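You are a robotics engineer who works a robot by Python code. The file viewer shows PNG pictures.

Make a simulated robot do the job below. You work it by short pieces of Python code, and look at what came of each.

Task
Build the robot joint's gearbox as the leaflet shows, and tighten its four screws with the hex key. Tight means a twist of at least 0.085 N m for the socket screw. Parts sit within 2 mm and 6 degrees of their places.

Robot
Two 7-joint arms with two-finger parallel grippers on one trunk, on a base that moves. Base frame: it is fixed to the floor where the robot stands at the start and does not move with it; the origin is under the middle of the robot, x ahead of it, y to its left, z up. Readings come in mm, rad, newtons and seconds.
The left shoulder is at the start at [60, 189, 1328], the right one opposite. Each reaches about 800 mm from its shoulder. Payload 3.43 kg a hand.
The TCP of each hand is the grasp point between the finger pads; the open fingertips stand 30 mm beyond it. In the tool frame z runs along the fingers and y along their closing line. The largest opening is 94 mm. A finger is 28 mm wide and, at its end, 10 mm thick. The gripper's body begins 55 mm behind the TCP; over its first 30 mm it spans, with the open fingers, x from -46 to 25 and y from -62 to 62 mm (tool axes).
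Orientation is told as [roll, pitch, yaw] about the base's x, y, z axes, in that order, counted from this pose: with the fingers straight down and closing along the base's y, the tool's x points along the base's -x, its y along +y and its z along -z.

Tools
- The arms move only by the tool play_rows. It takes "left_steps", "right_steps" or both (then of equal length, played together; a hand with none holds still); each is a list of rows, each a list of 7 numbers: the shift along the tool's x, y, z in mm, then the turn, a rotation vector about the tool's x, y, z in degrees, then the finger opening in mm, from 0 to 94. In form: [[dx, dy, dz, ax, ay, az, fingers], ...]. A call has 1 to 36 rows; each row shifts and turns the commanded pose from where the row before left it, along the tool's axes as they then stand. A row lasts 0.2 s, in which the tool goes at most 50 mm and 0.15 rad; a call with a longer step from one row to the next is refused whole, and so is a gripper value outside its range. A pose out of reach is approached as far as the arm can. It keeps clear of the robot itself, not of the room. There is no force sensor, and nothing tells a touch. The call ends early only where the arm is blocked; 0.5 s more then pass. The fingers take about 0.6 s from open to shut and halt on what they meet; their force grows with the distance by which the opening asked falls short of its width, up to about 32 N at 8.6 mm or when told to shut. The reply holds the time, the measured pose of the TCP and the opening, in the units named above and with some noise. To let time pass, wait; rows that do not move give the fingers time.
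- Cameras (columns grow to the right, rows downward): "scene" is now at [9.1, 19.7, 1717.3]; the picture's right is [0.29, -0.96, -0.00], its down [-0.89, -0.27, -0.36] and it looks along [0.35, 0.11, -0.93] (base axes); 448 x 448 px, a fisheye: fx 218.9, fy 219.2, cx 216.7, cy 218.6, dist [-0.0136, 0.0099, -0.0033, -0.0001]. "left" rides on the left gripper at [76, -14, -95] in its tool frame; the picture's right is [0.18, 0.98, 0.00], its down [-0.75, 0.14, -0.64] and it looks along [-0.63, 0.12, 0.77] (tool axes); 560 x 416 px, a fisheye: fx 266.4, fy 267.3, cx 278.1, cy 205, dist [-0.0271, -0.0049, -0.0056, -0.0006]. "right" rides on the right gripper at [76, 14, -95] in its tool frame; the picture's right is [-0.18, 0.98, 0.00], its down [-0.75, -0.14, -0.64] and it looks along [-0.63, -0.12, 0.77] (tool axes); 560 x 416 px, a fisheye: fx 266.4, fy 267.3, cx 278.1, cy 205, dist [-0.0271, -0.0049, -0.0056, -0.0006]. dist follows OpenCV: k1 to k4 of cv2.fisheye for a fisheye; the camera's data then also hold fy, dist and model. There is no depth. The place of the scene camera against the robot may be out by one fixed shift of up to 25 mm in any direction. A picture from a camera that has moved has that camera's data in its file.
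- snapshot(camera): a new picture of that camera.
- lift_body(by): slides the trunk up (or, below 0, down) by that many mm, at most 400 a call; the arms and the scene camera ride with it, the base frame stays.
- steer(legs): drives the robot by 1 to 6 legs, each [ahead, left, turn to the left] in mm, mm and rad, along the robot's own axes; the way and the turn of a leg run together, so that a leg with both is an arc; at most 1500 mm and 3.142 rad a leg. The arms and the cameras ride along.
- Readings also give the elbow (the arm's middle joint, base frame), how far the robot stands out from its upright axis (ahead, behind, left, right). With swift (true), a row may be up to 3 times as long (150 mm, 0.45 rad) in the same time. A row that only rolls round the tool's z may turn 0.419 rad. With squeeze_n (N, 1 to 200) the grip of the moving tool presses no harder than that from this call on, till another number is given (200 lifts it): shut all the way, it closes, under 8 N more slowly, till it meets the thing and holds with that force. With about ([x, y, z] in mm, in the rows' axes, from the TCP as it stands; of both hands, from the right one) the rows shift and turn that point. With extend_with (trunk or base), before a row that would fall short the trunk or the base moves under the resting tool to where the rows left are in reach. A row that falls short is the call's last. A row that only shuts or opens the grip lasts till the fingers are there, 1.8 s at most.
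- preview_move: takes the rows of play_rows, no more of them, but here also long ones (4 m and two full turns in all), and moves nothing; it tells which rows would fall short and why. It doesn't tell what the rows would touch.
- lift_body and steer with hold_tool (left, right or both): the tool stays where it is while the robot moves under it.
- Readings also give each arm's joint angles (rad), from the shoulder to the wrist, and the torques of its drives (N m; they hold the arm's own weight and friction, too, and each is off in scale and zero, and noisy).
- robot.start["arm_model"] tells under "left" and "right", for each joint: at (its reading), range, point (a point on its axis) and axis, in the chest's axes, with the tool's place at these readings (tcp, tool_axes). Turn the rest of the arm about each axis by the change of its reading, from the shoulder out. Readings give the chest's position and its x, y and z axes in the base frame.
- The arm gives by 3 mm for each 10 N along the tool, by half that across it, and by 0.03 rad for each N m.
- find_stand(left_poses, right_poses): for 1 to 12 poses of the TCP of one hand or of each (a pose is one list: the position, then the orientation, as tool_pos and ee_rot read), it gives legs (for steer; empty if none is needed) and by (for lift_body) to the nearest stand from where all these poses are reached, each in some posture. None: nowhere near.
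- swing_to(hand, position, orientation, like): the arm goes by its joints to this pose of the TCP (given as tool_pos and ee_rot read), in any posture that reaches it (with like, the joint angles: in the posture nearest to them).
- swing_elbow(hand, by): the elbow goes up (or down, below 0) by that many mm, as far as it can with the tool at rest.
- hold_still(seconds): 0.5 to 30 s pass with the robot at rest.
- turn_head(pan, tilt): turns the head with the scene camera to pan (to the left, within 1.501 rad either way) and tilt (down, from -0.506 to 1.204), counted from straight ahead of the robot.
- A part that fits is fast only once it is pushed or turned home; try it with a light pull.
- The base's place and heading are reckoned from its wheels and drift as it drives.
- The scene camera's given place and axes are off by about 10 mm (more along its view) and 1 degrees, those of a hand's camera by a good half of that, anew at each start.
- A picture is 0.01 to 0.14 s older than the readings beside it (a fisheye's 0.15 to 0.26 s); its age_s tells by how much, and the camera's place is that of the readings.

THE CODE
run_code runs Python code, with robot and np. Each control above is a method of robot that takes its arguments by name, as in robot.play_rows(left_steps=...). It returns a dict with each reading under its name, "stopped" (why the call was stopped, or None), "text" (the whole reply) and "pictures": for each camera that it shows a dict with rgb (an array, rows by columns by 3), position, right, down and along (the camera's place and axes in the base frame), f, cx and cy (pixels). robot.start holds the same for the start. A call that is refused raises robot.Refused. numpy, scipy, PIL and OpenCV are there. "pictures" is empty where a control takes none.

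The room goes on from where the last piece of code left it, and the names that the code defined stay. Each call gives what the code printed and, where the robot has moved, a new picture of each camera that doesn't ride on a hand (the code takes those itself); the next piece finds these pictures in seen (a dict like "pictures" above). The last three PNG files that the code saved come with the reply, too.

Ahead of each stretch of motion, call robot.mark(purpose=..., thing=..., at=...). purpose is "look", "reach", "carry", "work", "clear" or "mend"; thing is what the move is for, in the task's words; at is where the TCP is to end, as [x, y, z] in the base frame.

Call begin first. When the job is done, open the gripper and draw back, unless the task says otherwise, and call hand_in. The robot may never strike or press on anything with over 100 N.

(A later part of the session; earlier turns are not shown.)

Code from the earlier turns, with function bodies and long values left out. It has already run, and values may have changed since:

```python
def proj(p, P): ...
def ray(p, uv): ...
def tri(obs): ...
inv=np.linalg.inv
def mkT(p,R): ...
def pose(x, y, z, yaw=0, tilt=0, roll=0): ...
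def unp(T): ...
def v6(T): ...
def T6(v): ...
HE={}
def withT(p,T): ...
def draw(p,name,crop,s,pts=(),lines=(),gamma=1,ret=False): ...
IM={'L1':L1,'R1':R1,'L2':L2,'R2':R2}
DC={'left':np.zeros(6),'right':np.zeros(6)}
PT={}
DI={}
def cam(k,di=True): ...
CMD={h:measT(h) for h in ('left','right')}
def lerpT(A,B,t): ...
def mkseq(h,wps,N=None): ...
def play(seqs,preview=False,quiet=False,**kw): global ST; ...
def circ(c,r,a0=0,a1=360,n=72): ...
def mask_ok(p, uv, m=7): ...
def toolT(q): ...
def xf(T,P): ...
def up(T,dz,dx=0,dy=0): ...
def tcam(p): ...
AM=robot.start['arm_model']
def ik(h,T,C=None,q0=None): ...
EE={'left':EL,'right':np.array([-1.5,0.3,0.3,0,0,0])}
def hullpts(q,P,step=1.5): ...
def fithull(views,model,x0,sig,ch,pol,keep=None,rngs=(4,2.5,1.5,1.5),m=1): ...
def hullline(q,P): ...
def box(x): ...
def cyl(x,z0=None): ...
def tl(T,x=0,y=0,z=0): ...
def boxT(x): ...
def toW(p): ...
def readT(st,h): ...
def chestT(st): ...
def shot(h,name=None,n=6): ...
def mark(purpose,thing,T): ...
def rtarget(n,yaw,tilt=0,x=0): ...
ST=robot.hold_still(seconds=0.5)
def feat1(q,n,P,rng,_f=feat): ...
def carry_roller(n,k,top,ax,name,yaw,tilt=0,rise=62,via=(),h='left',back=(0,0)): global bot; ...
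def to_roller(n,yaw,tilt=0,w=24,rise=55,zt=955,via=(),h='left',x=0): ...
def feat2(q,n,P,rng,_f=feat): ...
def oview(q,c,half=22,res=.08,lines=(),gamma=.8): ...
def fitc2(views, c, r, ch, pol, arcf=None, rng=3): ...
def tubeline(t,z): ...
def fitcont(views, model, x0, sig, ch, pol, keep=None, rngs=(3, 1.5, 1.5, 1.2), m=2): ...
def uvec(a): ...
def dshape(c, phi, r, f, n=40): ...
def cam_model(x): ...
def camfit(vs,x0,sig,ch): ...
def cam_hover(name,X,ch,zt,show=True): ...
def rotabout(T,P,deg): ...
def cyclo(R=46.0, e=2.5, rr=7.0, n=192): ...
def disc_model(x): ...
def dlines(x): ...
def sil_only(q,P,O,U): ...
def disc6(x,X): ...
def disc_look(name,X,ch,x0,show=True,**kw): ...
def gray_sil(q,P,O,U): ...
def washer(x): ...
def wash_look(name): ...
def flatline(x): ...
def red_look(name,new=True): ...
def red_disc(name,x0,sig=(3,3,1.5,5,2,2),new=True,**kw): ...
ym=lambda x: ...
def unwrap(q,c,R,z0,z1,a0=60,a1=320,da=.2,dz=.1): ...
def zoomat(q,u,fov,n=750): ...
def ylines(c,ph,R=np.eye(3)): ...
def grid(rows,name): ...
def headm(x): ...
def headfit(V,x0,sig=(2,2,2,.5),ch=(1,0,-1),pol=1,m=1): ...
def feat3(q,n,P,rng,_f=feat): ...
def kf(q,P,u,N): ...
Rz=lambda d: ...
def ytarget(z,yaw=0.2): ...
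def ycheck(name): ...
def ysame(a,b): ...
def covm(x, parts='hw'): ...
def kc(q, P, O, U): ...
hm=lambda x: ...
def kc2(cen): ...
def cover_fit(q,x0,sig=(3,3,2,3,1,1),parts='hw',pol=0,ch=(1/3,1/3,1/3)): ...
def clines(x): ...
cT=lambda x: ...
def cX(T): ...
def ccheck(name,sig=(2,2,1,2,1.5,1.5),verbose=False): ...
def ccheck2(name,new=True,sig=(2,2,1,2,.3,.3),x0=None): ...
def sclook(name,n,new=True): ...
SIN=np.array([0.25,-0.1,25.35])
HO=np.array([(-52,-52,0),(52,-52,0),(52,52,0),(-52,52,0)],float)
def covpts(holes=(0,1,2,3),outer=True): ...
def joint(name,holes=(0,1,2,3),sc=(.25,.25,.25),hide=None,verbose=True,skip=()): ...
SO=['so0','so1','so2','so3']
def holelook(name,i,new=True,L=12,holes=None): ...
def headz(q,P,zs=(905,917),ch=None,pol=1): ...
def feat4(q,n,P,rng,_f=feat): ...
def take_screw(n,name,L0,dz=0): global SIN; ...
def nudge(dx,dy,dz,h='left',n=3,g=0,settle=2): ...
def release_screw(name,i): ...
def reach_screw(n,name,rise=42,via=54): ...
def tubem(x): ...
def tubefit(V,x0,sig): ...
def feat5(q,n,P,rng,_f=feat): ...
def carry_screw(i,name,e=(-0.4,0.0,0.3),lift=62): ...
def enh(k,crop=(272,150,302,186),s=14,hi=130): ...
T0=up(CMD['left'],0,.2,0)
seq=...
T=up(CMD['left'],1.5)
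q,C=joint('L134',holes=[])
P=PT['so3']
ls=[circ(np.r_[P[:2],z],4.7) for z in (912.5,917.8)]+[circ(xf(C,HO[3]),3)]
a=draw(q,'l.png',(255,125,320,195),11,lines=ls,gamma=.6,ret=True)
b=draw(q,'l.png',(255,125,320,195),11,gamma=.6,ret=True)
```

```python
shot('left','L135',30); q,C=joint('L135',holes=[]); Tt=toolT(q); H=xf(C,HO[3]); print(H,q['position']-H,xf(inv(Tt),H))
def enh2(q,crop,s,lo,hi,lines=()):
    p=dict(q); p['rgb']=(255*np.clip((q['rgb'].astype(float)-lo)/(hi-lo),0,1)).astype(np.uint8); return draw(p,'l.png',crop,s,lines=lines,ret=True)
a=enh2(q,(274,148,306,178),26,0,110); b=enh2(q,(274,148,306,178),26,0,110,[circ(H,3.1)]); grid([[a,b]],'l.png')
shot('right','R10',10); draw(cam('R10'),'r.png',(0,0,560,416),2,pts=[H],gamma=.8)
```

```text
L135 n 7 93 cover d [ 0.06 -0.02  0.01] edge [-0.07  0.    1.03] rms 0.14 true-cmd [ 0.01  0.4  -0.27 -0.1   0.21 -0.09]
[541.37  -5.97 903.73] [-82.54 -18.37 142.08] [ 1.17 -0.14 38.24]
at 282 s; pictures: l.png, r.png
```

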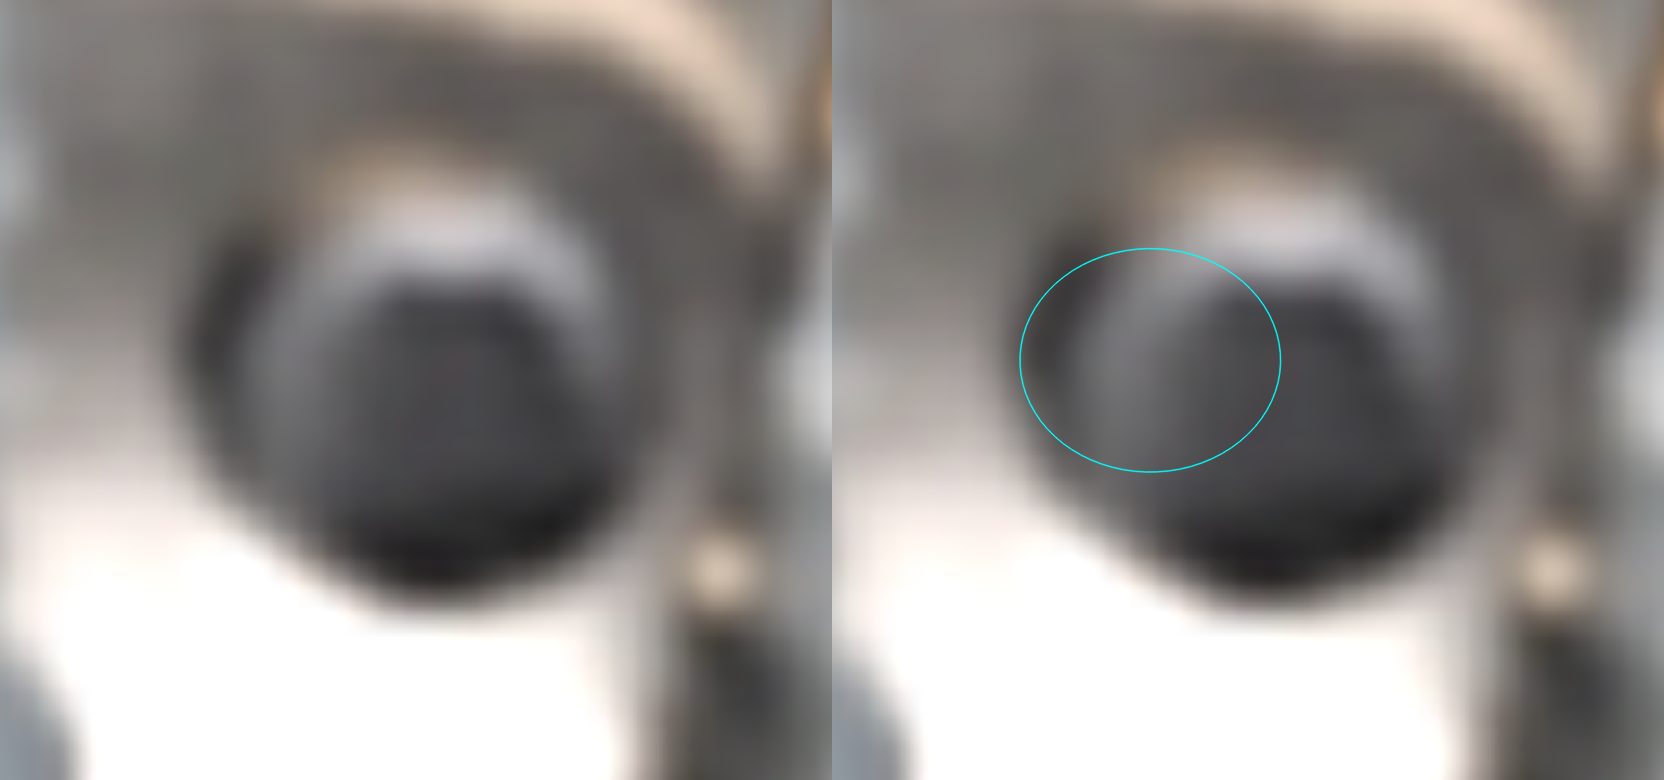

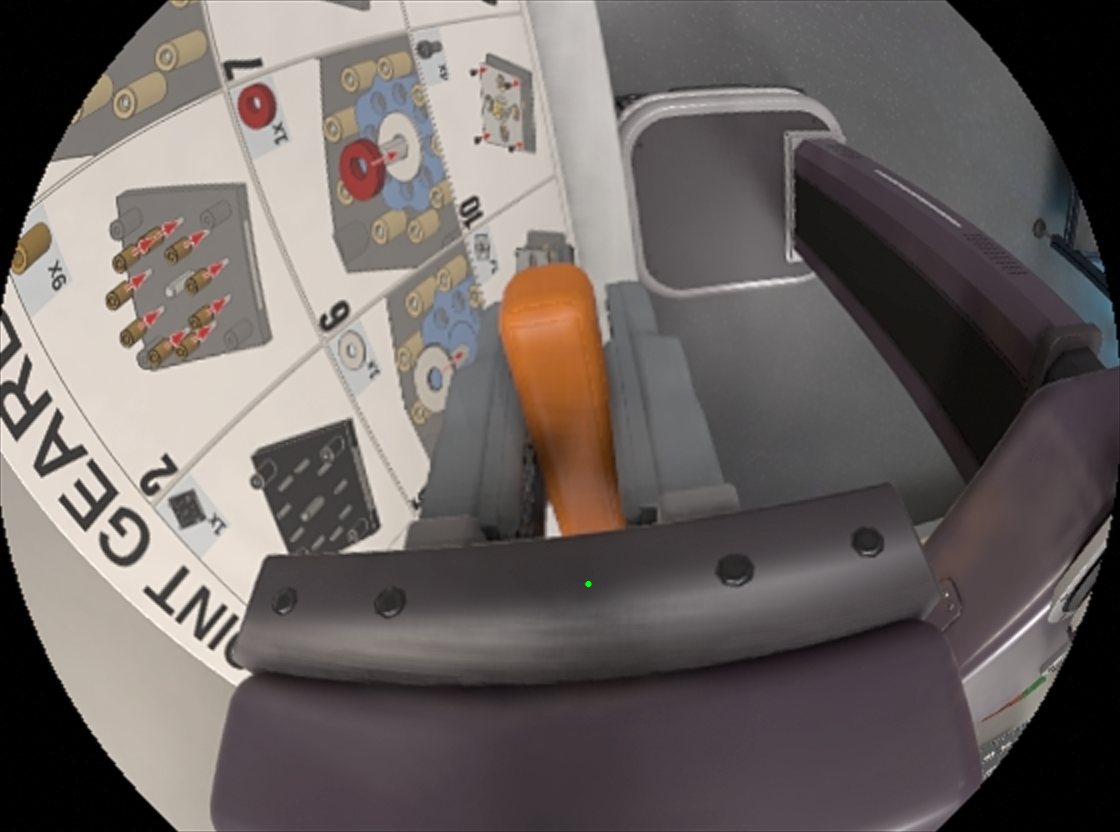

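```python
r=ray(q,np.array([290.8,162.9])); r=r/np.linalg.norm(r)
for s in np.arange(148,160,1.5):
    P=q['position']+s*r; d=P-H; print(s,d,round(np.linalg.norm(d),1),'az',round(np.degrees(np.arctan2(d[1],d[0]))),'tilt',round(np.degrees(np.arccos(d[2]/np.linalg.norm(d)))))
print(ST["left joints allow a turn about the tool's z of"],ST['left_joint angles'])
```

```text
148.0 [-8.56  0.95 15.36] 17.6 az 174 tilt 29
149.5 [-7.82  1.15 14.08] 16.1 az 172 tilt 29
151.0 [-7.07  1.35 12.79] 14.7 az 169 tilt 29
152.5 [-6.32  1.54 11.51] 13.2 az 166 tilt 29
154.0 [-5.57  1.74 10.22] 11.8 az 163 tilt 30
155.5 [-4.82  1.93  8.94] 10.3 az 158 tilt 30
157.0 [-4.07  2.13  7.66] 8.9 az 152 tilt 31
158.5 [-3.32  2.33  6.37] 7.6 az 145 tilt 32
[3.316, -2.618] [-0.375, 0.429, 0.639, 1.929, 0.003, 0.14, 0.377]
at 282 s; pictures: none, as the robot has not moved
```

```python
T0=CMD['left']; u=unp(T0)
T1=pose(H[0]-0.0,H[1]-0.1,u[2]-2.3,77,u[4],u[5]); print(unp(T0),unp(T1))
mark('mend','socket screw',T1)
seq=[(T0,37)]+[(T0@mkT([0,0,0],Rz(-a)),37) for a in (12,34,56,70)]+[(T1,37)]*4
print([np.round(unp(s[0]),1) for s in seq[3:6]])
play({'left':seq})
shot('left','L136',20); q,C=joint('L136',holes=[]); Tt=toolT(q); H=xf(C,HO[3]); print(H,xf(inv(Tt),H))
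draw(q,'l.png',(240,120,330,200),12,lines=[circ(H,3.1)],gamma=.7)
```

```text
[542.44  -6.15 942.24   0.08  -0.08  -0.05] [541.37  -6.07 939.94  77.    -0.08  -0.05]
[array([542.4,  -6.1, 942.2,  56.1,  -0.1,   0. ]), array([542.4,  -6.1, 942.2,  70.1,  -0.1,   0.1]), array([541.4,  -6.1, 939.9,  77. ,  -0.1,  -0.1])]
left 9 rows t 284.2 cmd [541.37  -6.07 939.94  77.    -0.08  -0.05] err [-1.94 -0.5  -0.11  0.01 -0.08 -0.26] w 36.6
L136 n 1 122 cover d [ 0.02 -0.01  0.02] edge [-0.18  0.    0.  ] rms 0.16 true-cmd [-0.62 -0.5   0.13  0.07 -0.09 -0.19]
[541.31  -5.97 903.73] [-0.82 -0.27 36.34]
at 284 s; pictures: scene, l.png
```

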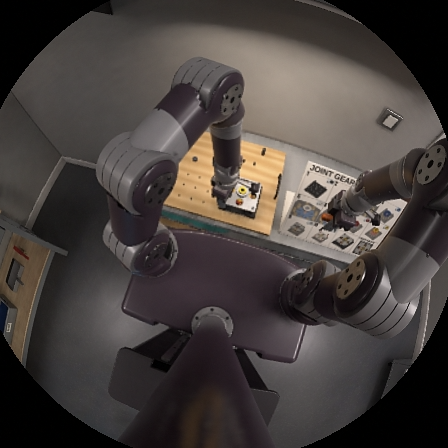

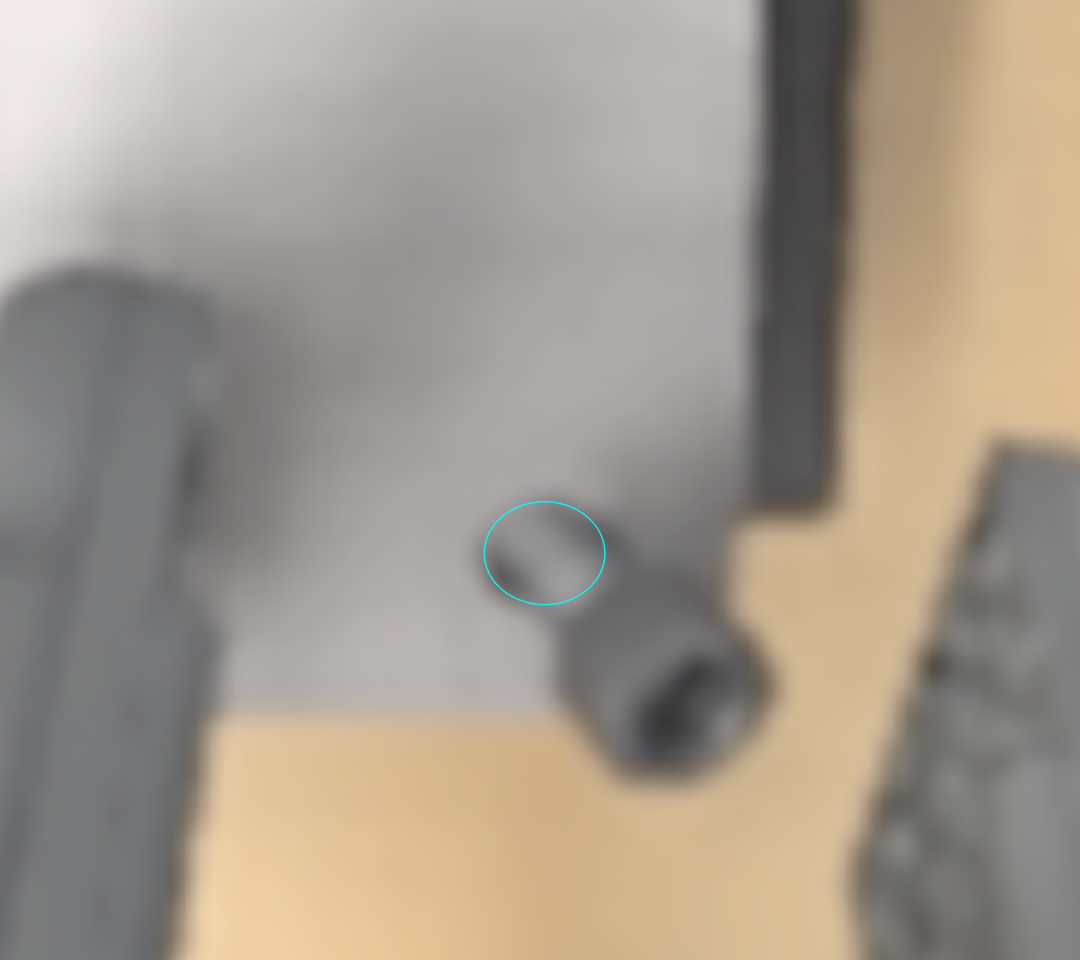

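```python
P,e=tri([(cam('L135'),np.array([290.8,162.9])),(cam('L136'),np.array([296.8,178.5]))])[:2]; d=P-H; print(P,e,d,np.linalg.norm(d),xf(inv(Tt),P))
def scrm(x):
    a=np.r_[x[3],x[4],np.sqrt(1-x[3]**2-x[4]**2)]; e1=np.cross(a,[0,1,0.]); e1/=np.linalg.norm(e1); e2=np.cross(a,e1); t=np.radians(np.arange(0,361,10.))
    c=lambda s,r:x[:3]-s*a+r*(np.cos(t)[:,None]*e1+np.sin(t)[:,None]*e2); return c
a=d/np.linalg.norm(d); c=scrm(np.r_[P,a[:2]]); ls=[c(0,4.7),c(6,4.7),c(6,2.5),c(15,2.5),c(18,2.5)]
grid([[enh2(cam('L136'),(274,155,310,190),22,20,200,ls),enh2(cam('L136'),(274,155,310,190),22,20,200)],[enh2(cam('L135'),(272,145,308,180),22,0,110,ls)]],'l.png')
```

```text
[534.47  -4.62 916.13] [array([-0.1, -0.1]), array([-0.1,  0.1])] [-6.85  1.34 12.4 ] 14.227789705728513 [-0.56  6.66 23.92]
at 284 s; pictures: l.png
```

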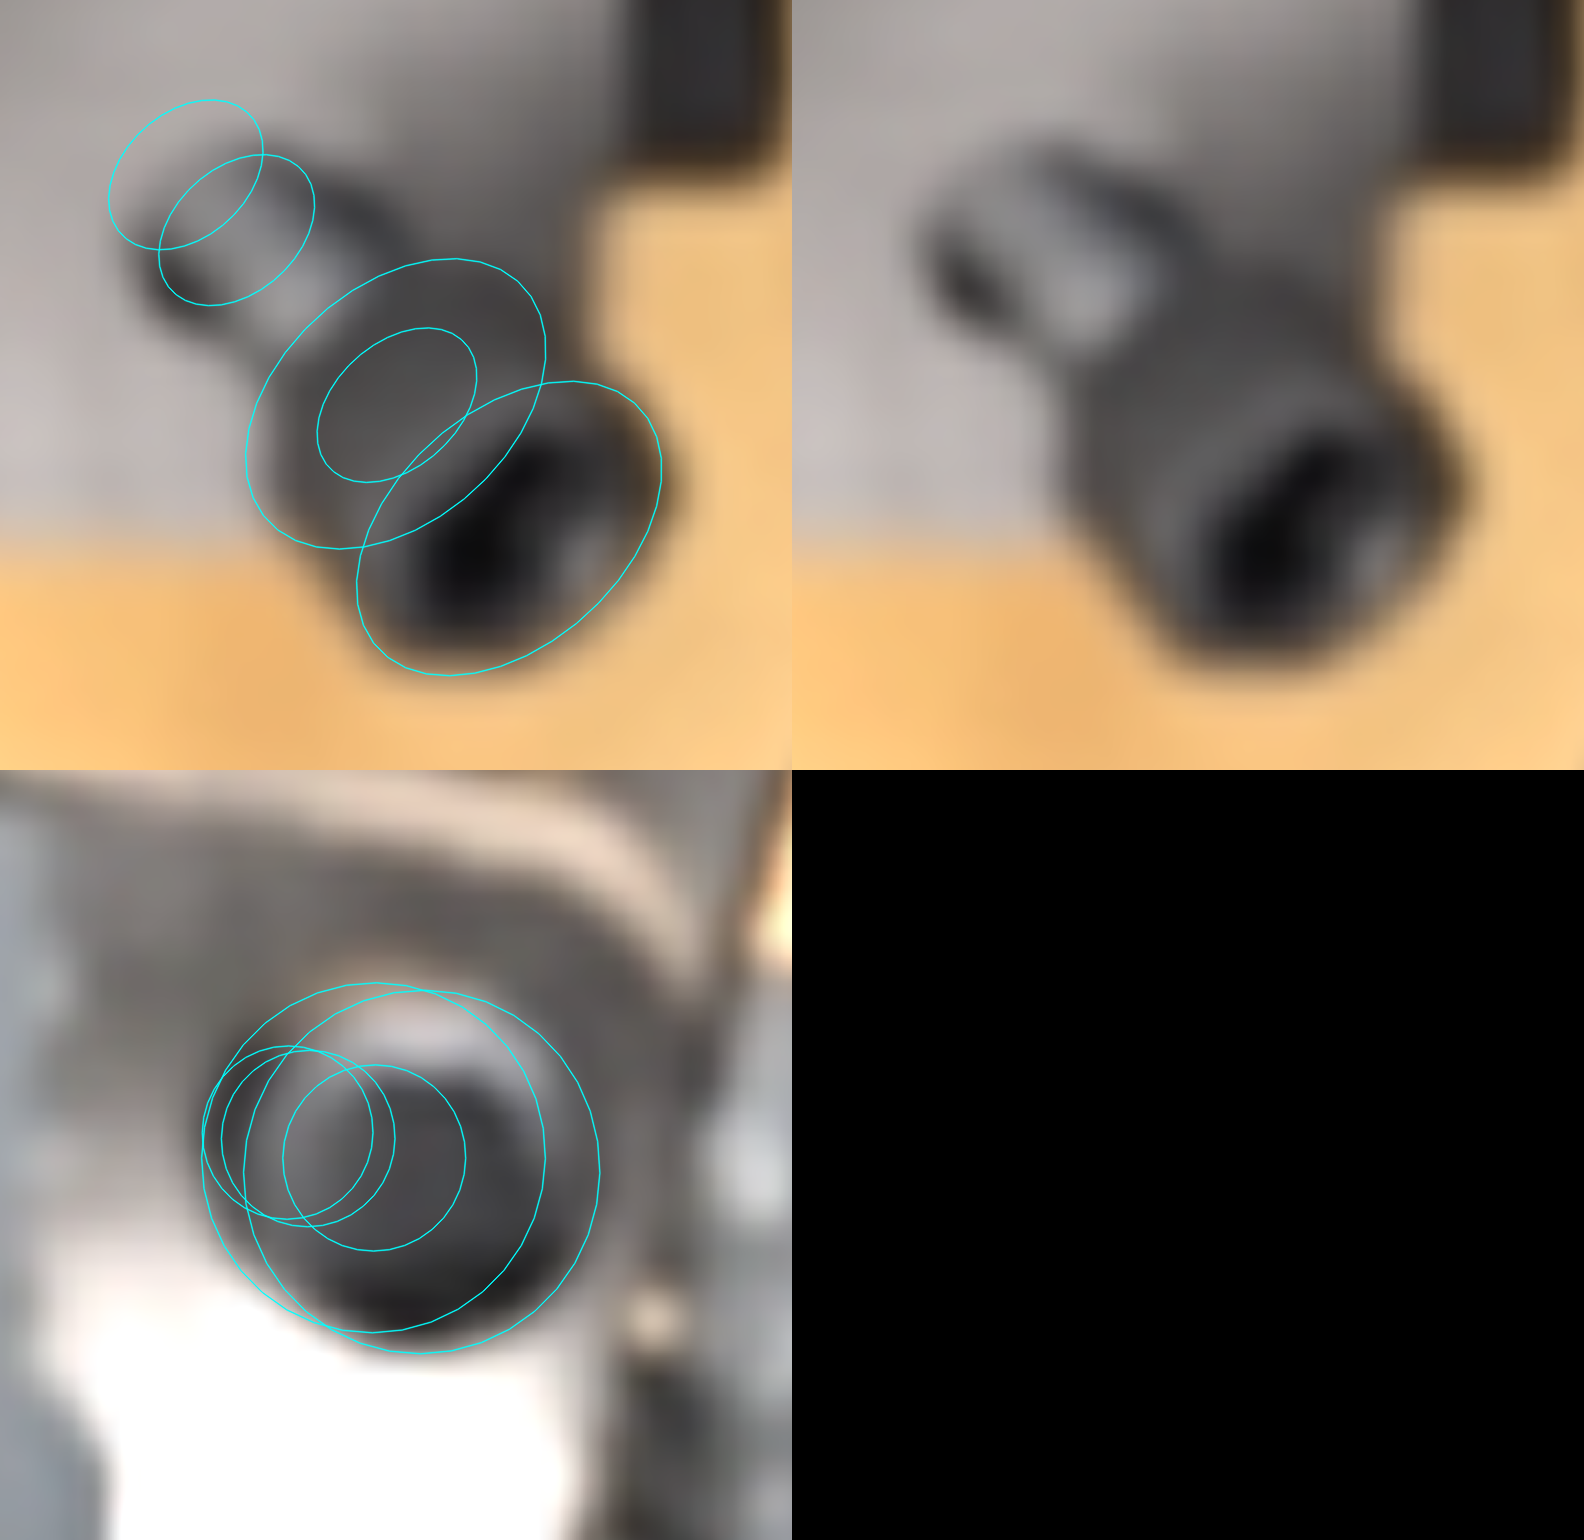

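```python
T0=CMD['left']; mark('mend','socket screw',up(T0,1.0))
play({'left':[(T0,25),(up(T0,.2),21.5),(up(T0,.5),18),(up(T0,.8),14.7),(up(T0,1.0),11.5),(up(T0,1.0),11.5),(up(T0,1.0),11.5)]},squeeze_n=4)
shot('left','L137',20); q,C=joint('L137',holes=[]); Tt=toolT(q); H=xf(C,HO[3]); print(H,xf(inv(Tt),H))
ls=[circ(np.r_[H[:2],z],4.7) for z in (912.5,918.2)]+[circ(H,3)]
grid([[enh2(q,(265,140,310,190),16,0,160,ls),enh2(q,(265,140,310,190),16,0,160)]],'l.png')
```

```text
left 7 rows t 287.2 cmd [541.37  -6.07 940.94  77.    -0.08  -0.05] err [-1.43 -1.76 -0.73  0.08 -0.07 -0.03] w 11.0
L137 n 1 124 cover d [-0.04 -0.02  0.04] edge [-0.18  0.    0.  ] rms 0.16 true-cmd [-0.36 -0.43  0.13  0.1  -0.03  0.03]
[541.24  -6.   903.73] [-0.61 -0.11 37.34]
at 287 s; pictures: scene, l.png
```

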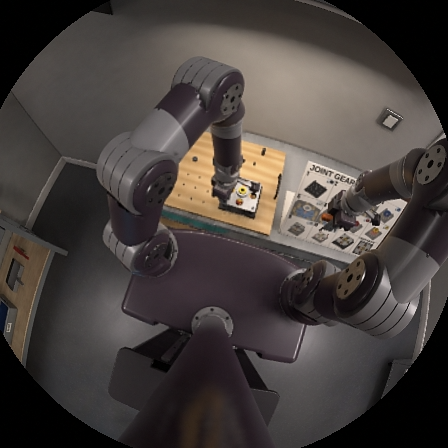

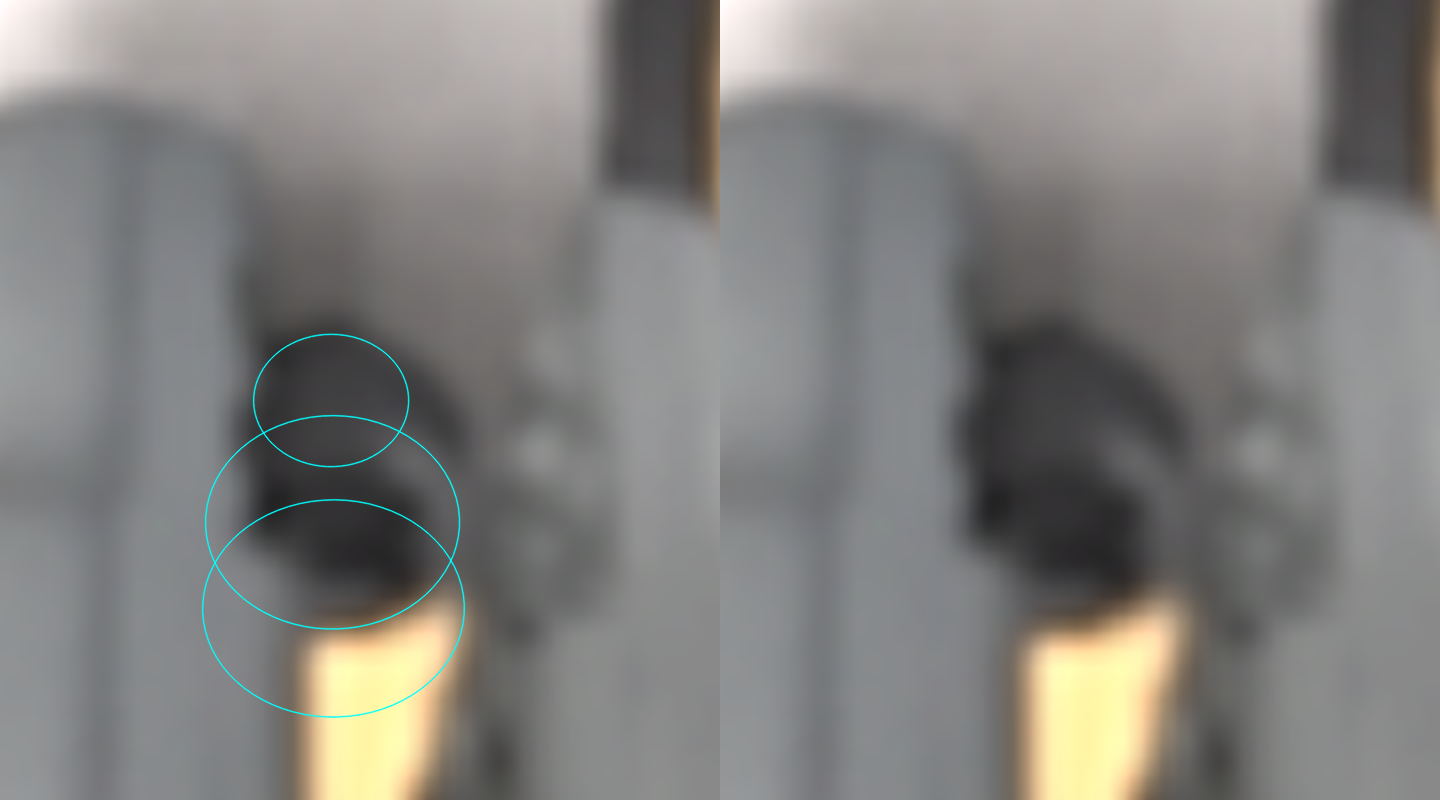

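```python
release_screw('L138',3)
q=cam('L138'); 
draw(q,'l.png',(0,0,560,300),3,gamma=.8,lines=[circ(np.r_[PT[n][:2],912.5],4.7) for n in SO])
for n in SO:
    P=PT[n]
    if mask_ok(q,proj(q,np.r_[P[:2],912.5]),3): print(n,headz(q,P,zs=(911,914)))
```

```text
L138 n 1 125 cover d [-0.06  0.02 -0.  ] edge [-0.18  0.    0.  ] rms 0.17 true-cmd [-0.2  -1.18 -0.48  0.07 -0.03  0.12]
[(0.34, np.float64(910.17)), (0.64, np.float64(913.43)), (0.34, np.float64(913.52)), (0.3, np.float64(913.54))]
so1 [(0.26, np.float64(909.88)), (0.18, np.float64(912.97))]
so2 [(0.26, np.float64(910.85)), (0.25, np.float64(910.86))]
so3 [(0.64, np.float64(913.43)), (0.34, np.float64(913.52))]
at 288 s; pictures: scene, l2.png, l.png
```

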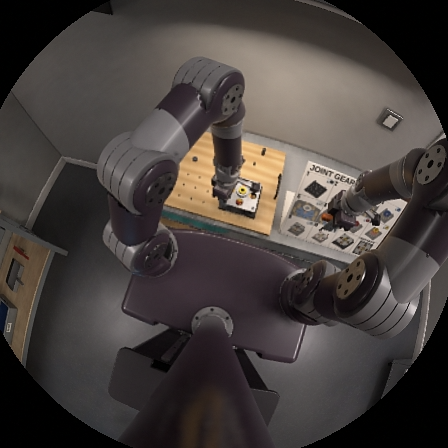

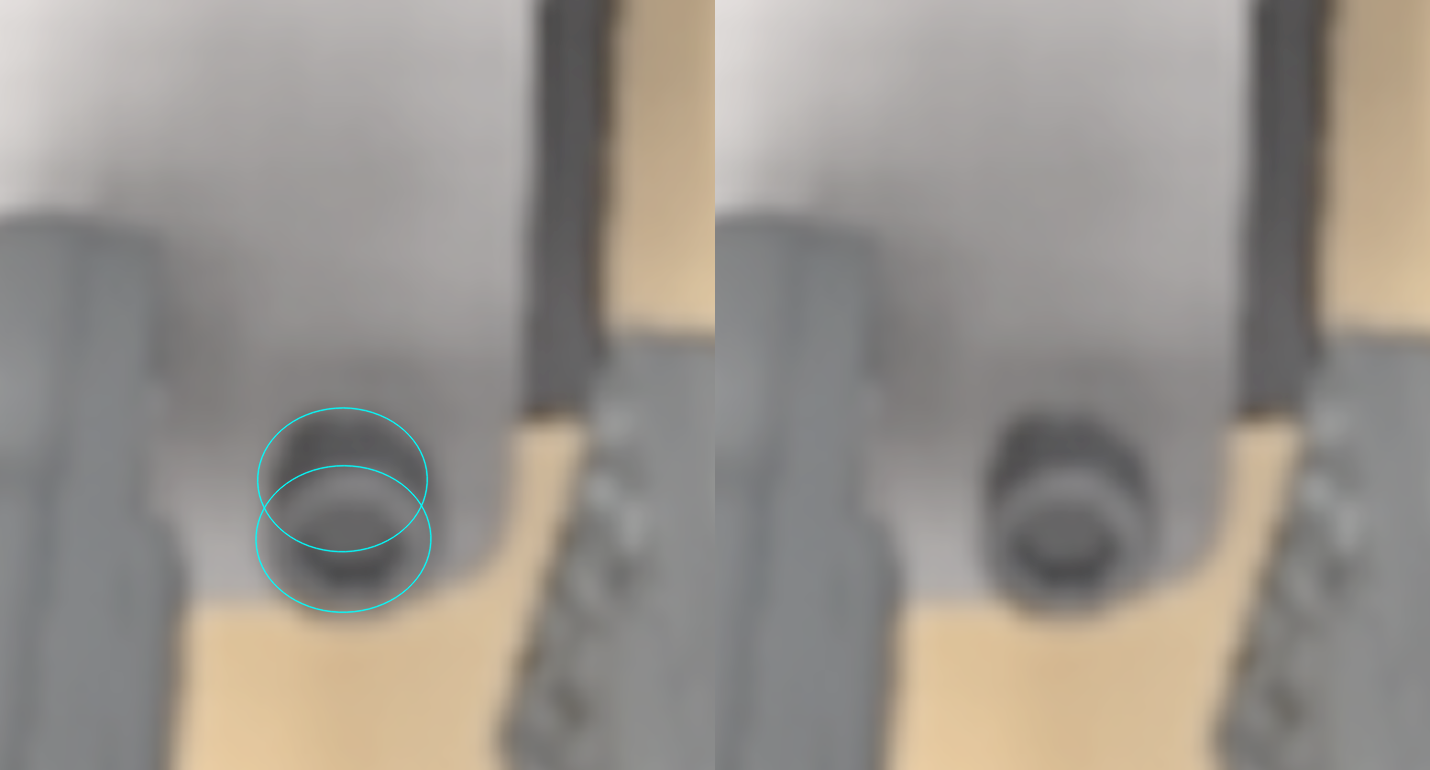

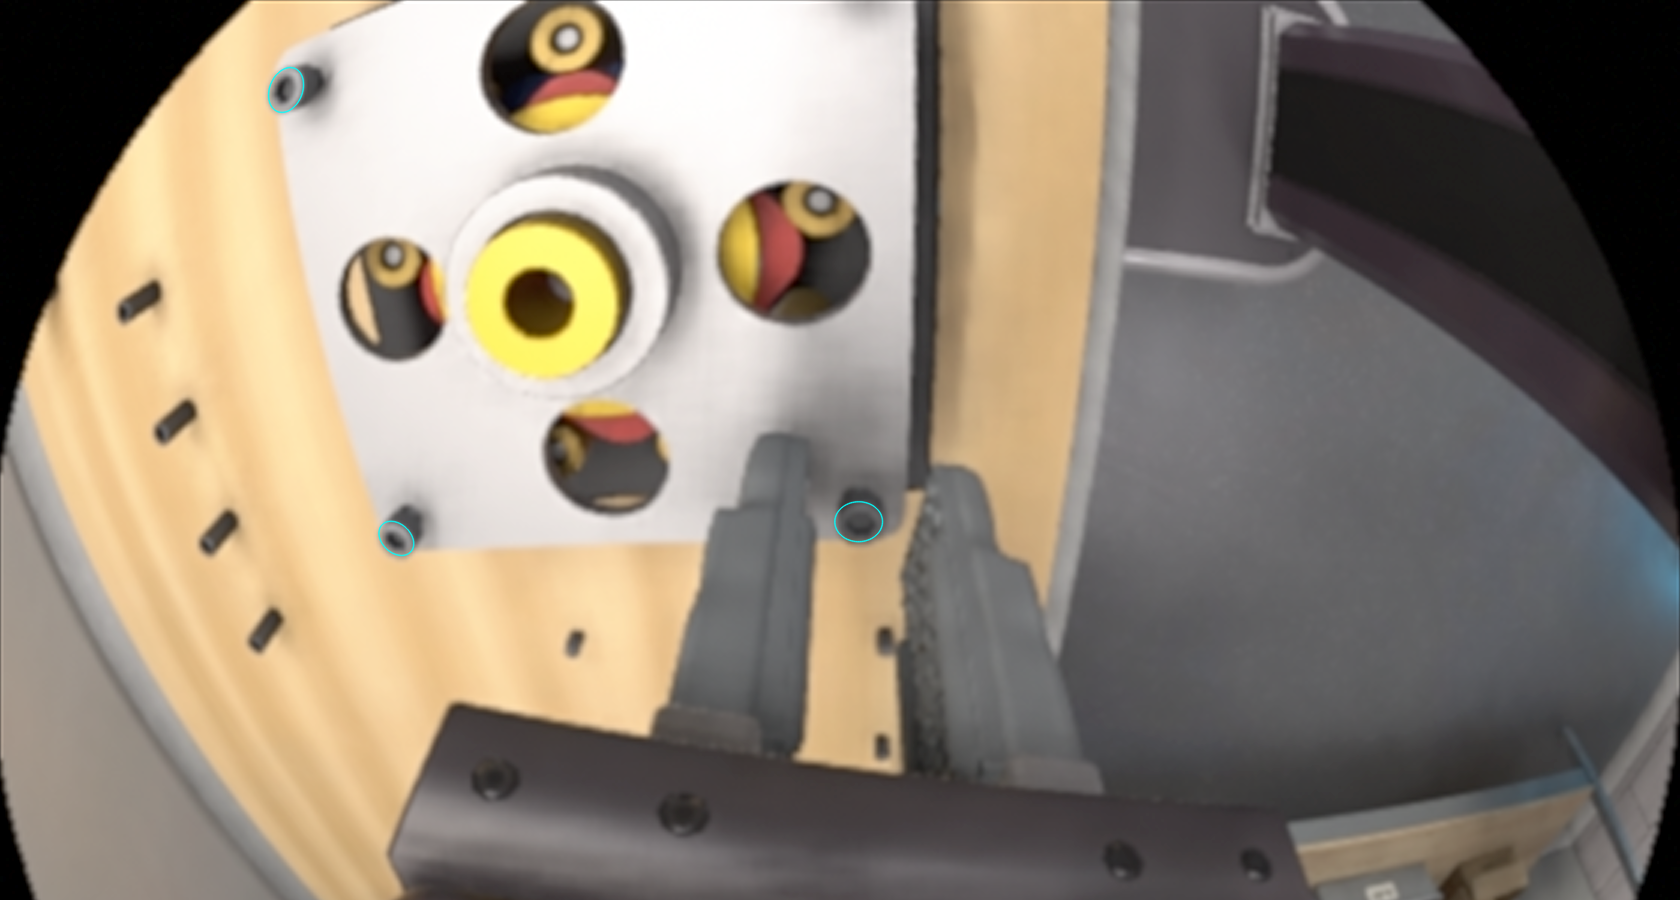

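```python
ims=[draw(cam(k),'l.png',(255,100,310,150),10,gamma=.8,ret=True) for k in ('R6','R7','R8','R9','R10')]
grid([ims[:3],ims[3:]],'y.png')
for k in ('R6','R7','R8','R9'): print(k,unp(IM[k]['cmd']),k in DI)
print(AM['right']['range'])
for n in SO:
    for yaw in (180,30,-120):
        s=ik('right',pose(PT[n][0],PT[n][1],1000,yaw),q0=np.r_[ST['right_joint angles'][:6],-np.radians(yaw-35)]); print(n,yaw,s[0],np.abs(s[1]).max().round(2))
print(DC)
```

```text
R6 [ 830.47 -101.22  947.84   89.93    0.05   -2.38] True
R7 [ 828.48 -101.25  995.8    89.93    0.05   -2.38] True
R8 [ 505. -170. 1060.   90.   -0.    0.] False
R9 [ 505.07 -343.14 1060.     90.01   -0.      0.  ] False
[[-2.25147, 2.25147], [-0.31416, 2.70526], [-0.45379, 1.65806], [0.03491, 2.56563], [-2.86234, 2.86234], [-2.00713, 0.95993], [-3.00197, 3.00197]]
so0 180 [-0.54  0.25  0.67  1.83 -0.    0.39 -2.6 ] 0.0
so0 30 [-0.54  0.25  0.67  1.84 -0.    0.39  0.02] 0.0
so0 -120 [-0.54  0.25  0.67  1.83 -0.    0.39  2.64] 0.0
so1 180 [-0.41  0.53  0.5   1.52 -0.    0.59 -2.73] 0.0
so1 30 [-0.41  0.53  0.5   1.53 -0.    0.59 -0.11] 0.0
so1 -120 [-0.41  0.53  0.5   1.52 -0.    0.59  2.5 ] 0.0
so2 180 [-0.62  0.71  0.38  1.33 -0.    0.73 -2.53] 0.0
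so2 30 [-0.62  0.7   0.38  1.33 -0.    0.72  0.09] 0.0
so2 -120 [-0.62  0.7   0.38  1.33 -0.    0.73  2.71] 0.0
so3 180 [-0.78  0.44  0.55  1.62 -0.    0.53 -2.37] 0.0
so3 30 [-0.78  0.44  0.55  1.62 -0.    0.52  0.25] 0.0
so3 -120 [-0.78  0.44  0.55  1.62 -0.    0.53  2.87] 0.0
{'left': array([ -2.15,  -0.15, -11.38,  -0.41,  -8.13, -16.45]), 'right': array([-3.67, -0.35, -3.19, -8.64,  0.39, -0.6 ])}
at 288 s; pictures: y.png
```

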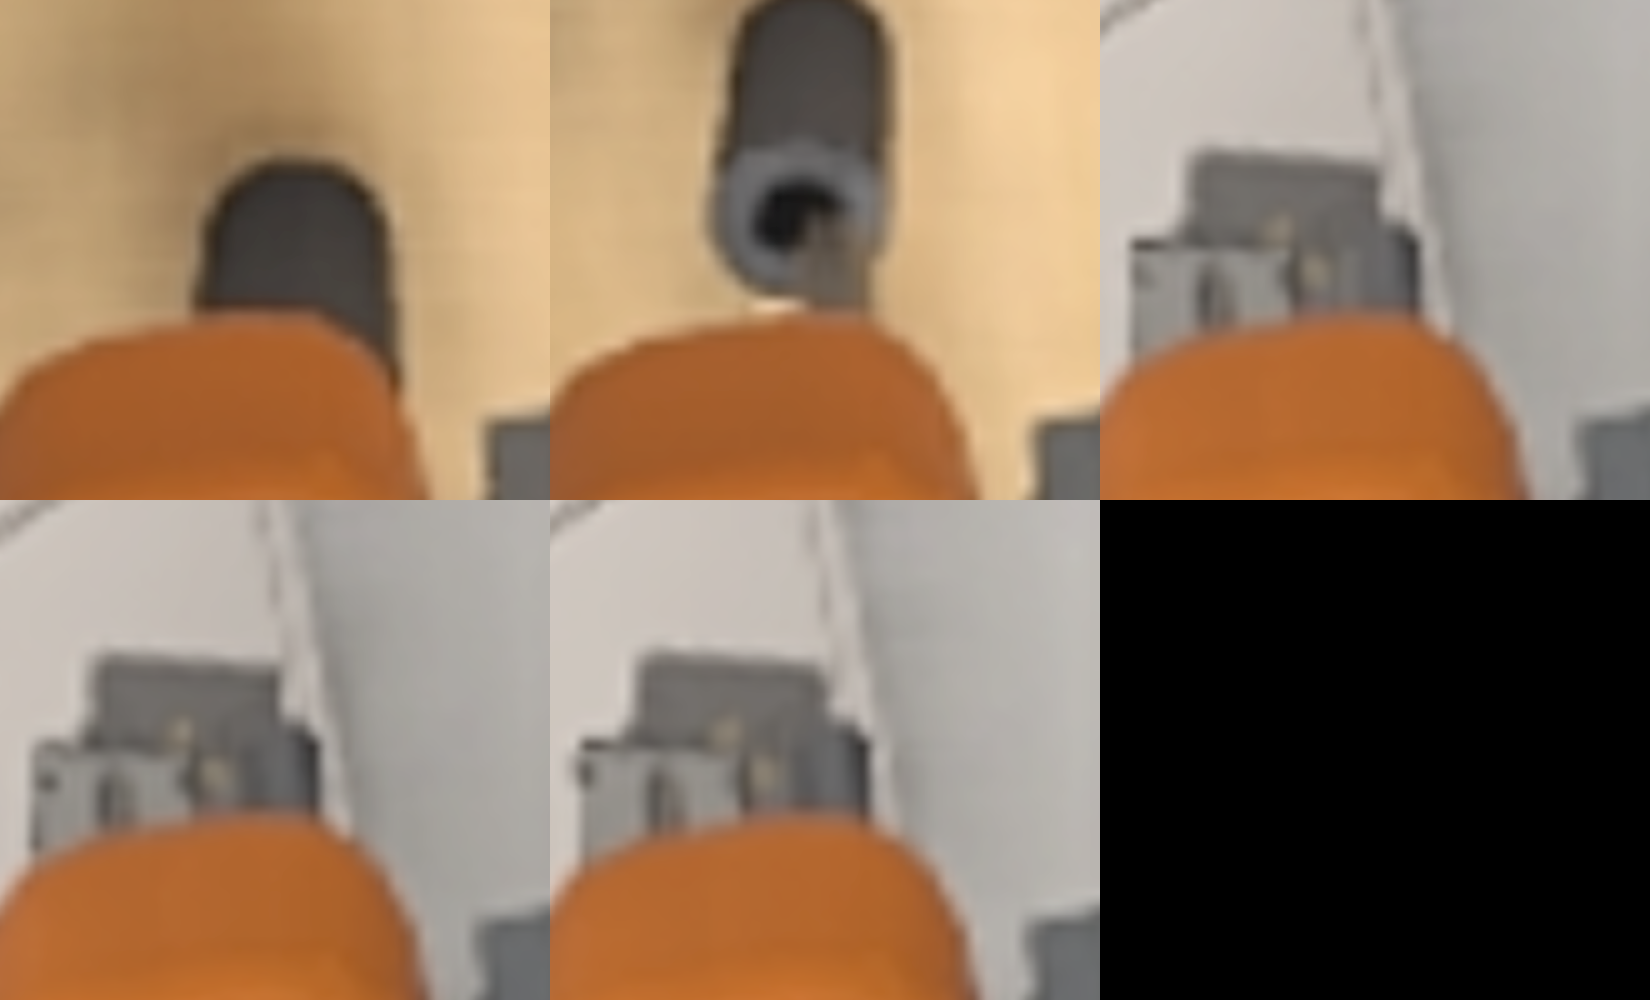

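```python
KL=HE['left']@T6(DC['left'])
def camat(c,yaw,tilt,roll):
    T=pose(0,0,0,yaw,tilt,roll); T[:3,3]=np.array(c)-T[:3,:3]@KL[:3,3]; return T
for c,yaw,tilt,roll in [((560,190,1015),0,0,-50),((575,190,1015),0,0,-55),((575,190,1015),15,0,-55),((590,200,1015),-15,0,-55),((590,190,1020),0,-10,-50)]:
    T=camat(c,yaw,tilt,roll); p=withT(IM['L138'],T@KL); p['w']=23
    print(c,yaw,tilt,roll,'tcp',T[:3,3],'tip',xf(T,np.array([0,0,32.])),'ik',*ik('left',T,q0=np.array([0.5,.6,.3,1.6,1.,0,0])))
    print('   ',[(proj(p,np.r_[PT[n][:2],912]).round().tolist(),mask_ok(p,proj(p,np.r_[PT[n][:2],930]))) for n in SO])
    print('   body',[xf(T,np.array(v,float)).round().tolist() for v in [(-46,-62,-55),(25,-62,-55),(-46,-62,-120),(90,-40,-95)]])
```

```text
(560, 190, 1015) 0 0 -50 tcp [643.38 122.47 933.7 ] tip [643.38  97.96 913.13] ik [ 0.43  1.26 -0.21  1.9   1.02  0.95 -1.36] [ 18.49  -3.44  15.43 -12.86  -6.41  -0.  ]
    [([182.0, -4.0], False), ([172.0, 80.0], True), ([209.0, 109.0], True), ([226.0, -8.0], False)]
   body [[689.0, 125.0, 1017.0], [618.0, 125.0, 1017.0], [689.0, 175.0, 1058.0], [553.0, 170.0, 1025.0]]
(575, 190, 1015) 0 0 -55 tcp [658.38 115.65 939.89] tip [658.38  89.43 921.54] ik [ 0.41  1.28 -0.21  2.    1.13  0.95 -1.49] [ 54.28  -3.19  37.21 -42.41 -14.56  -0.  ]
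    [([209.0, -15.0], False), ([196.0, 68.0], True), ([233.0, 94.0], True), ([255.0, -22.0], False)]
   body [[704.0, 125.0, 1022.0], [633.0, 125.0, 1022.0], [704.0, 178.0, 1060.0], [568.0, 171.0, 1027.0]]
(575, 190, 1015) 15 0 -55 tcp [674.78 139.76 939.89] tip [681.56 114.44 921.54] ik [ 0.46  1.27 -0.21  1.96  1.3   0.95 -1.43] [ 33.54  -1.81  22.6  -38.88 -12.48  -0.  ]
    [([230.0, -71.0], False), ([203.0, 4.0], False), ([237.0, 33.0], True), ([279.0, -72.0], False)]
   body [[717.0, 161.0, 1022.0], [648.0, 142.0, 1022.0], [703.0, 212.0, 1060.0], [574.0, 169.0, 1027.0]]
(590, 200, 1015) -15 0 -55 tcp [651.29 106.6  939.89] tip [644.51  81.28 921.54] ik [ 0.36  1.3  -0.21  1.99  0.94  0.95 -1.52] [ 71.39 -12.17  62.18 -46.95 -17.15  -0.  ]
    [([197.0, 38.0], True), ([196.0, 121.0], True), ([234.0, 137.0], True), ([237.0, 21.0], True)]
   body [[698.0, 104.0, 1022.0], [630.0, 122.0, 1022.0], [712.0, 155.0, 1060.0], [579.0, 183.0, 1027.0]]
(590, 190, 1020) 0 -10 -50 tcp [657.99 122.47 925.45] tip [654.42  97.96 905.2 ] ik [ 0.38  1.3  -0.21  1.88  0.95  0.95 -1.17] [ 44.28  -1.16  37.26 -25.02 -19.68  -0.  ]
    [([193.0, -11.0], False), ([168.0, 71.0], True), ([204.0, 97.0], True), ([242.0, -17.0], False)]
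   body [[718.0, 125.0, 999.0], [648.0, 125.0, 1011.0], [725.0, 175.0, 1040.0], [585.0, 170.0, 1031.0]]
at 288 s; pictures: none, as the robot has not moved
```

```python
rng_=np.random.default_rng(0)
HB=np.array([(x,y,z) for x in (-46,25) for y in (-65,65) for z in (-55,-130)]+[(x,y,32) for x in (-14,14) for y in (-15,15)]+[(100,-14+y,z) for y in (-25,25) for z in (-75,-125)]+[(x,y,-230) for x in (-45,45) for y in (-45,45)],float)
def clearance(T):
    P=xf(T,HB); c=1e9
    for n in SO:
        r=np.linalg.norm(P[:,:2]-PT[n][:2],axis=1)
        for z0,z1,R in ((900,970,10),(970,1055,45),(1055,1150,105),(1150,1300,60)):
            dz=np.maximum(0,np.maximum(z0-P[:,2],P[:,2]-z1)); c=min(c,np.hypot(np.maximum(r-R,0),dz).min())
    return c,P[:,2].min()
p0=dict(IM['L138']); p0['w']=12; res=[]
W8=np.array([np.r_[PT[n][:2],z] for n in SO for z in (906,935)])
for it in range(60000):
    c=np.array([rng_.uniform(480,680),rng_.uniform(110,260),rng_.uniform(990,1080)]); yaw=rng_.uniform(-140,0); tilt=rng_.uniform(-10,45); roll=rng_.uniform(-35,35)
    T=camat(c,yaw,tilt,roll); cl,zm=clearance(T)
    if cl<55 or zm<915: continue
    p=withT(p0,T@KL); U=proj(p,W8)
    if np.hypot(*(U-[278,205]).T).max()>235 or U[:,1].min()<12: continue
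    d=np.linalg.norm(W8-c,axis=1).max()
    if d>365: continue
    if not all(mask_ok(p,u,8) for u in U): continue
    res.append((d,c,yaw,tilt,roll,cl,zm))
res.sort(key=lambda r:r[0]); print(len(res)); k=0
for r in res[:150]:
    T=camat(*r[1:5]); qq,e=ik('left',T,q0=np.array([0.2,.7,.4,1.7,0.,0.3,-np.radians(r[2])]))
    if np.abs(e).max()<.1 and qq[5]<.85 and qq[2]>-.3:
        print(round(r[0]),r[1].round(),np.round(r[2:]),qq); k+=1
        if k>14: break
```

```text
0
at 288 s; pictures: none, as the robot has not moved
```

```python
res=[]; cnt=np.zeros(5,int)
for it in range(80000):
    c=np.array([rng_.uniform(430,720),rng_.uniform(110,320),rng_.uniform(985,1120)]); yaw=rng_.uniform(-140,10); tilt=rng_.uniform(-10,55); roll=rng_.uniform(-45,35)
    T=camat(c,yaw,tilt,roll); p=withT(p0,T@KL); U=proj(p,W8); cnt[0]+=1
    if np.hypot(*(U-[278,205]).T).max()>240 or U[:,1].min()<10: continue
    cnt[1]+=1; cl,zm=clearance(T)
    if cl<50 or zm<900: continue
    cnt[2]+=1; d=np.linalg.norm(W8-c,axis=1).max()
    if d>420: continue
    cnt[3]+=1
    if not all(mask_ok(p,u,6) for u in U): continue
    res.append((d,c,yaw,tilt,roll,cl,zm))
res.sort(key=lambda r:r[0]); print(cnt,len(res)); k=0
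for r in res[:200]:
    T=camat(*r[1:5]); qq,e=ik('left',T,q0=np.array([0.2,.7,.4,1.7,0.,0.3,-np.radians(r[2])]))
    if np.abs(e).max()<.1 and qq[5]<.9:
        print(round(r[0]),r[1].round(),np.round(r[2:]),qq); k+=1
        if k>20: break
```

```text
[80000 38082  6291   323     0] 171
378 [ 459.  204. 1006.] [  2.  16. -45.  51. 909.] [ 0.64  0.49  0.96  1.52  1.09  0.89 -1.74]
379 [ 487.  220. 1007.] [ -7.  20. -33.  50. 905.] [ 0.57  0.4   1.04  1.41  1.04  0.77 -1.73]
391 [ 526.  247. 1012.] [-11.  13. -36.  66. 900.] [ 0.55  0.72  0.63  1.43  0.82  0.86 -1.51]
396 [615. 270. 990.] [-35.  46. -37.  62. 949.] [ 0.52  1.05  0.17  1.43 -2.16 -1.2   1.02]
397 [ 584.  268. 1007.] [-57.  51. -20.  54. 971.] [ 0.54  0.85  0.26  1.65 -2.17 -1.13  0.66]
398 [539. 262. 996.] [-35.  30. -20.  50. 911.] [ 0.53  0.87  0.2   1.83 -2.05 -0.71  0.9 ]
400 [ 564.  268. 1009.] [-48.  49. -26.  56. 970.] [ 0.56  0.84  0.26  1.7  -2.17 -1.11  0.73]
401 [ 597.  269. 1024.] [-44.  14. -13.  53. 904.] [ 0.37  0.92  0.13  1.64 -2.6  -0.62  1.51]
401 [516. 259. 995.] [-25.  40. -22.  63. 933.] [ 0.63  0.8   0.27  1.91 -1.78 -0.8   0.64]
403 [538. 268. 993.] [-32.  35. -32.  58. 922.] [ 0.57  0.91  0.22  1.73 -2.17 -0.93  0.97]
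403 [ 459.  213. 1059.] [  7.  17. -37.  56. 957.] [ 0.68  0.25  0.96  1.65  1.09  0.8  -1.64]
404 [588. 280. 992.] [-79.  51.  22.  56. 957.] [ 0.6   0.68  0.49  1.74 -1.67 -0.95  0.  ]
404 [ 445.  211. 1048.] [ -5.  -1. -21.  58. 908.] [ 0.53  0.37  0.83  1.73  0.61  0.51 -1.19]
405 [573. 278. 994.] [-35.  54. -34.  60. 956.] [ 0.62  0.93  0.25  1.6  -2.08 -1.22  0.75]
405 [ 620.  273. 1011.] [-38.  31. -31.  52. 932.] [ 0.46  1.04  0.13  1.42 -2.35 -1.07  1.29]
406 [587. 281. 995.] [-46.  29. -13.  58. 906.] [ 0.47  0.92  0.17  1.68 -2.2  -0.69  0.98]
406 [567. 277. 998.] [-52.  52. -37.  54. 959.] [ 0.57  0.93  0.24  1.58 -2.34 -1.31  0.75]
406 [ 558.  274. 1002.] [-37.  52. -18.  70. 966.] [ 0.63  0.8   0.29  1.77 -1.86 -1.    0.58]
406 [591. 283. 991.] [-35.  47. -27.  73. 950.] [ 0.58  0.96  0.21  1.57 -2.05 -1.07  0.85]
406 [ 633.  272. 1010.] [-61.  50. -20.  52. 973.] [ 0.48  0.95  0.2   1.46 -2.24 -1.2   0.8 ]
406 [ 538.  252. 1055.] [-16.  -2. -28.  63. 916.] [ 0.47  0.77  0.4   1.53  0.44  0.85 -1.1 ]
at 288 s; pictures: none, as the robot has not moved
```

```python
TL=camat((470,208,1022),-3,12,-33); p=withT(p0,TL@KL); print(unp(TL),clearance(TL),proj(p,W8).round().tolist(),[mask_ok(p,u,6) for u in proj(p,W8)])
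print(ik('left',TL,q0=np.array([0.2,.7,.4,1.7,0.,0.3,0])))
print(EE['right'])
KT=np.array([0.9,0,91.])
r=ray(tcam(IM['R10']),np.array([283.2,123.5])); c0=tcam(IM['R10'])['position']
for z in (88,90,92,94): print(c0+r*(z-c0[2])/r[2])
TR=pose(PT['so3'][0],PT['so3'][1],912.5+91+12,180)
wl=[(up(CMD['left'],30),None,16,12),(lerpT(up(CMD['left'],60),up(TL,40),.55),None,36,30),(TL,None,30)]
wr=[(pose(515,-200,1052,135),None,40,40),(up(TR,20),None,40,14),(TR,None,10)]
sl=mkseq('left',wl); sr=mkseq('right',wr); print(len(sl),len(sr))
sr=[(CMD['right'],0)]*4+sr
for k in range(0,max(len(sl),len(sr))): print(k,unp(sl[min(k,len(sl)-1)][0]).round(),unp(sr[min(k,len(sr)-1)][0]).round())
play({'left':sl,'right':sr},preview=True)
```

```text
[569.55 161.92 943.97  -3.    12.   -33.  ] (np.float64(50.7106323556333), np.float64(906.8186895004216)) [[113.0, 64.0], [92.0, 75.0], [131.0, 133.0], [114.0, 144.0], [174.0, 159.0], [154.0, 174.0], [154.0, 72.0], [127.0, 85.0]] [True, True, True, True, True, True, True, True]
(array([ 0.57,  0.39,  0.98,  1.52,  0.97,  0.72, -1.58]), array([-0.,  0., -0.,  0.,  0., -0.]))
[-0.29  0.71 -2.03 -0.33 -0.05  0.18]
[ 1.75  0.49 88.  ]
[ 0.91  0.38 90.  ]
[ 0.08  0.26 92.  ]
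[-0.76  0.15 94.  ]
15 15
0 [541.  -6. 947.  77.  -0.  -0.] [ 505. -343. 1060.   90.   -0.    0.]
1 [541.  -6. 961.  77.  -0.  -0.] [ 505. -343. 1060.   90.   -0.    0.]
2 [543.   5. 973.  72.  -1.  -2.] [ 505. -343. 1060.   90.   -0.    0.]
3 [546.  19. 977.  65.  -1.  -6.] [ 505. -343. 1060.   90.   -0.    0.]
4 [548.  33. 980.  58.  -2.  -9.] [ 506. -334. 1059.   93.   -0.    0.]
5 [550.  47. 983.  51.  -2. -12.] [ 507. -312. 1058.  100.   -0.    0.]
6 [553.  61. 986.  45.  -1. -15.] [ 509. -288. 1057.  107.   -0.    0.]
7 [555.  75. 987.  38.  -0. -18.] [ 511. -265. 1056.  115.   -0.    0.]
8 [557.  88. 985.  31.   1. -21.] [ 512. -241. 1054.  122.   -0.    0.]
9 [560. 102. 981.  25.   2. -24.] [ 514. -216. 1053.  130.   -0.    0.]
10 [562. 116. 973.  18.   4. -26.] [ 517. -189. 1051.  137.   -0.    0.]
11 [564. 130. 964.  12.   6. -29.] [ 521. -159. 1048.  145.   -0.    0.]
12 [567. 144. 955.   5.   9. -31.] [ 525. -126. 1046.  152.   -0.    0.]
13 [569. 156. 947.  -0.  11. -32.] [ 529.  -94. 1043.  160.   -0.    0.]
14 [570. 162. 944.  -3.  12. -33.] [ 534.  -62. 1040.  167.   -0.    0.]
15 [570. 162. 944.  -3.  12. -33.] [ 538.  -30. 1037.  175.   -0.    0.]
16 [570. 162. 944.  -3.  12. -33.] [ 541.   -7. 1028.  180.   -0.    0.]
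17 [570. 162. 944.  -3.  12. -33.] [ 541.   -6. 1019.  180.   -0.    0.]
18 [570. 162. 944.  -3.  12. -33.] [ 541.   -6. 1016.  180.   -0.    0.]
19 rows: every row is in reach
at 288 s; pictures: scene
```

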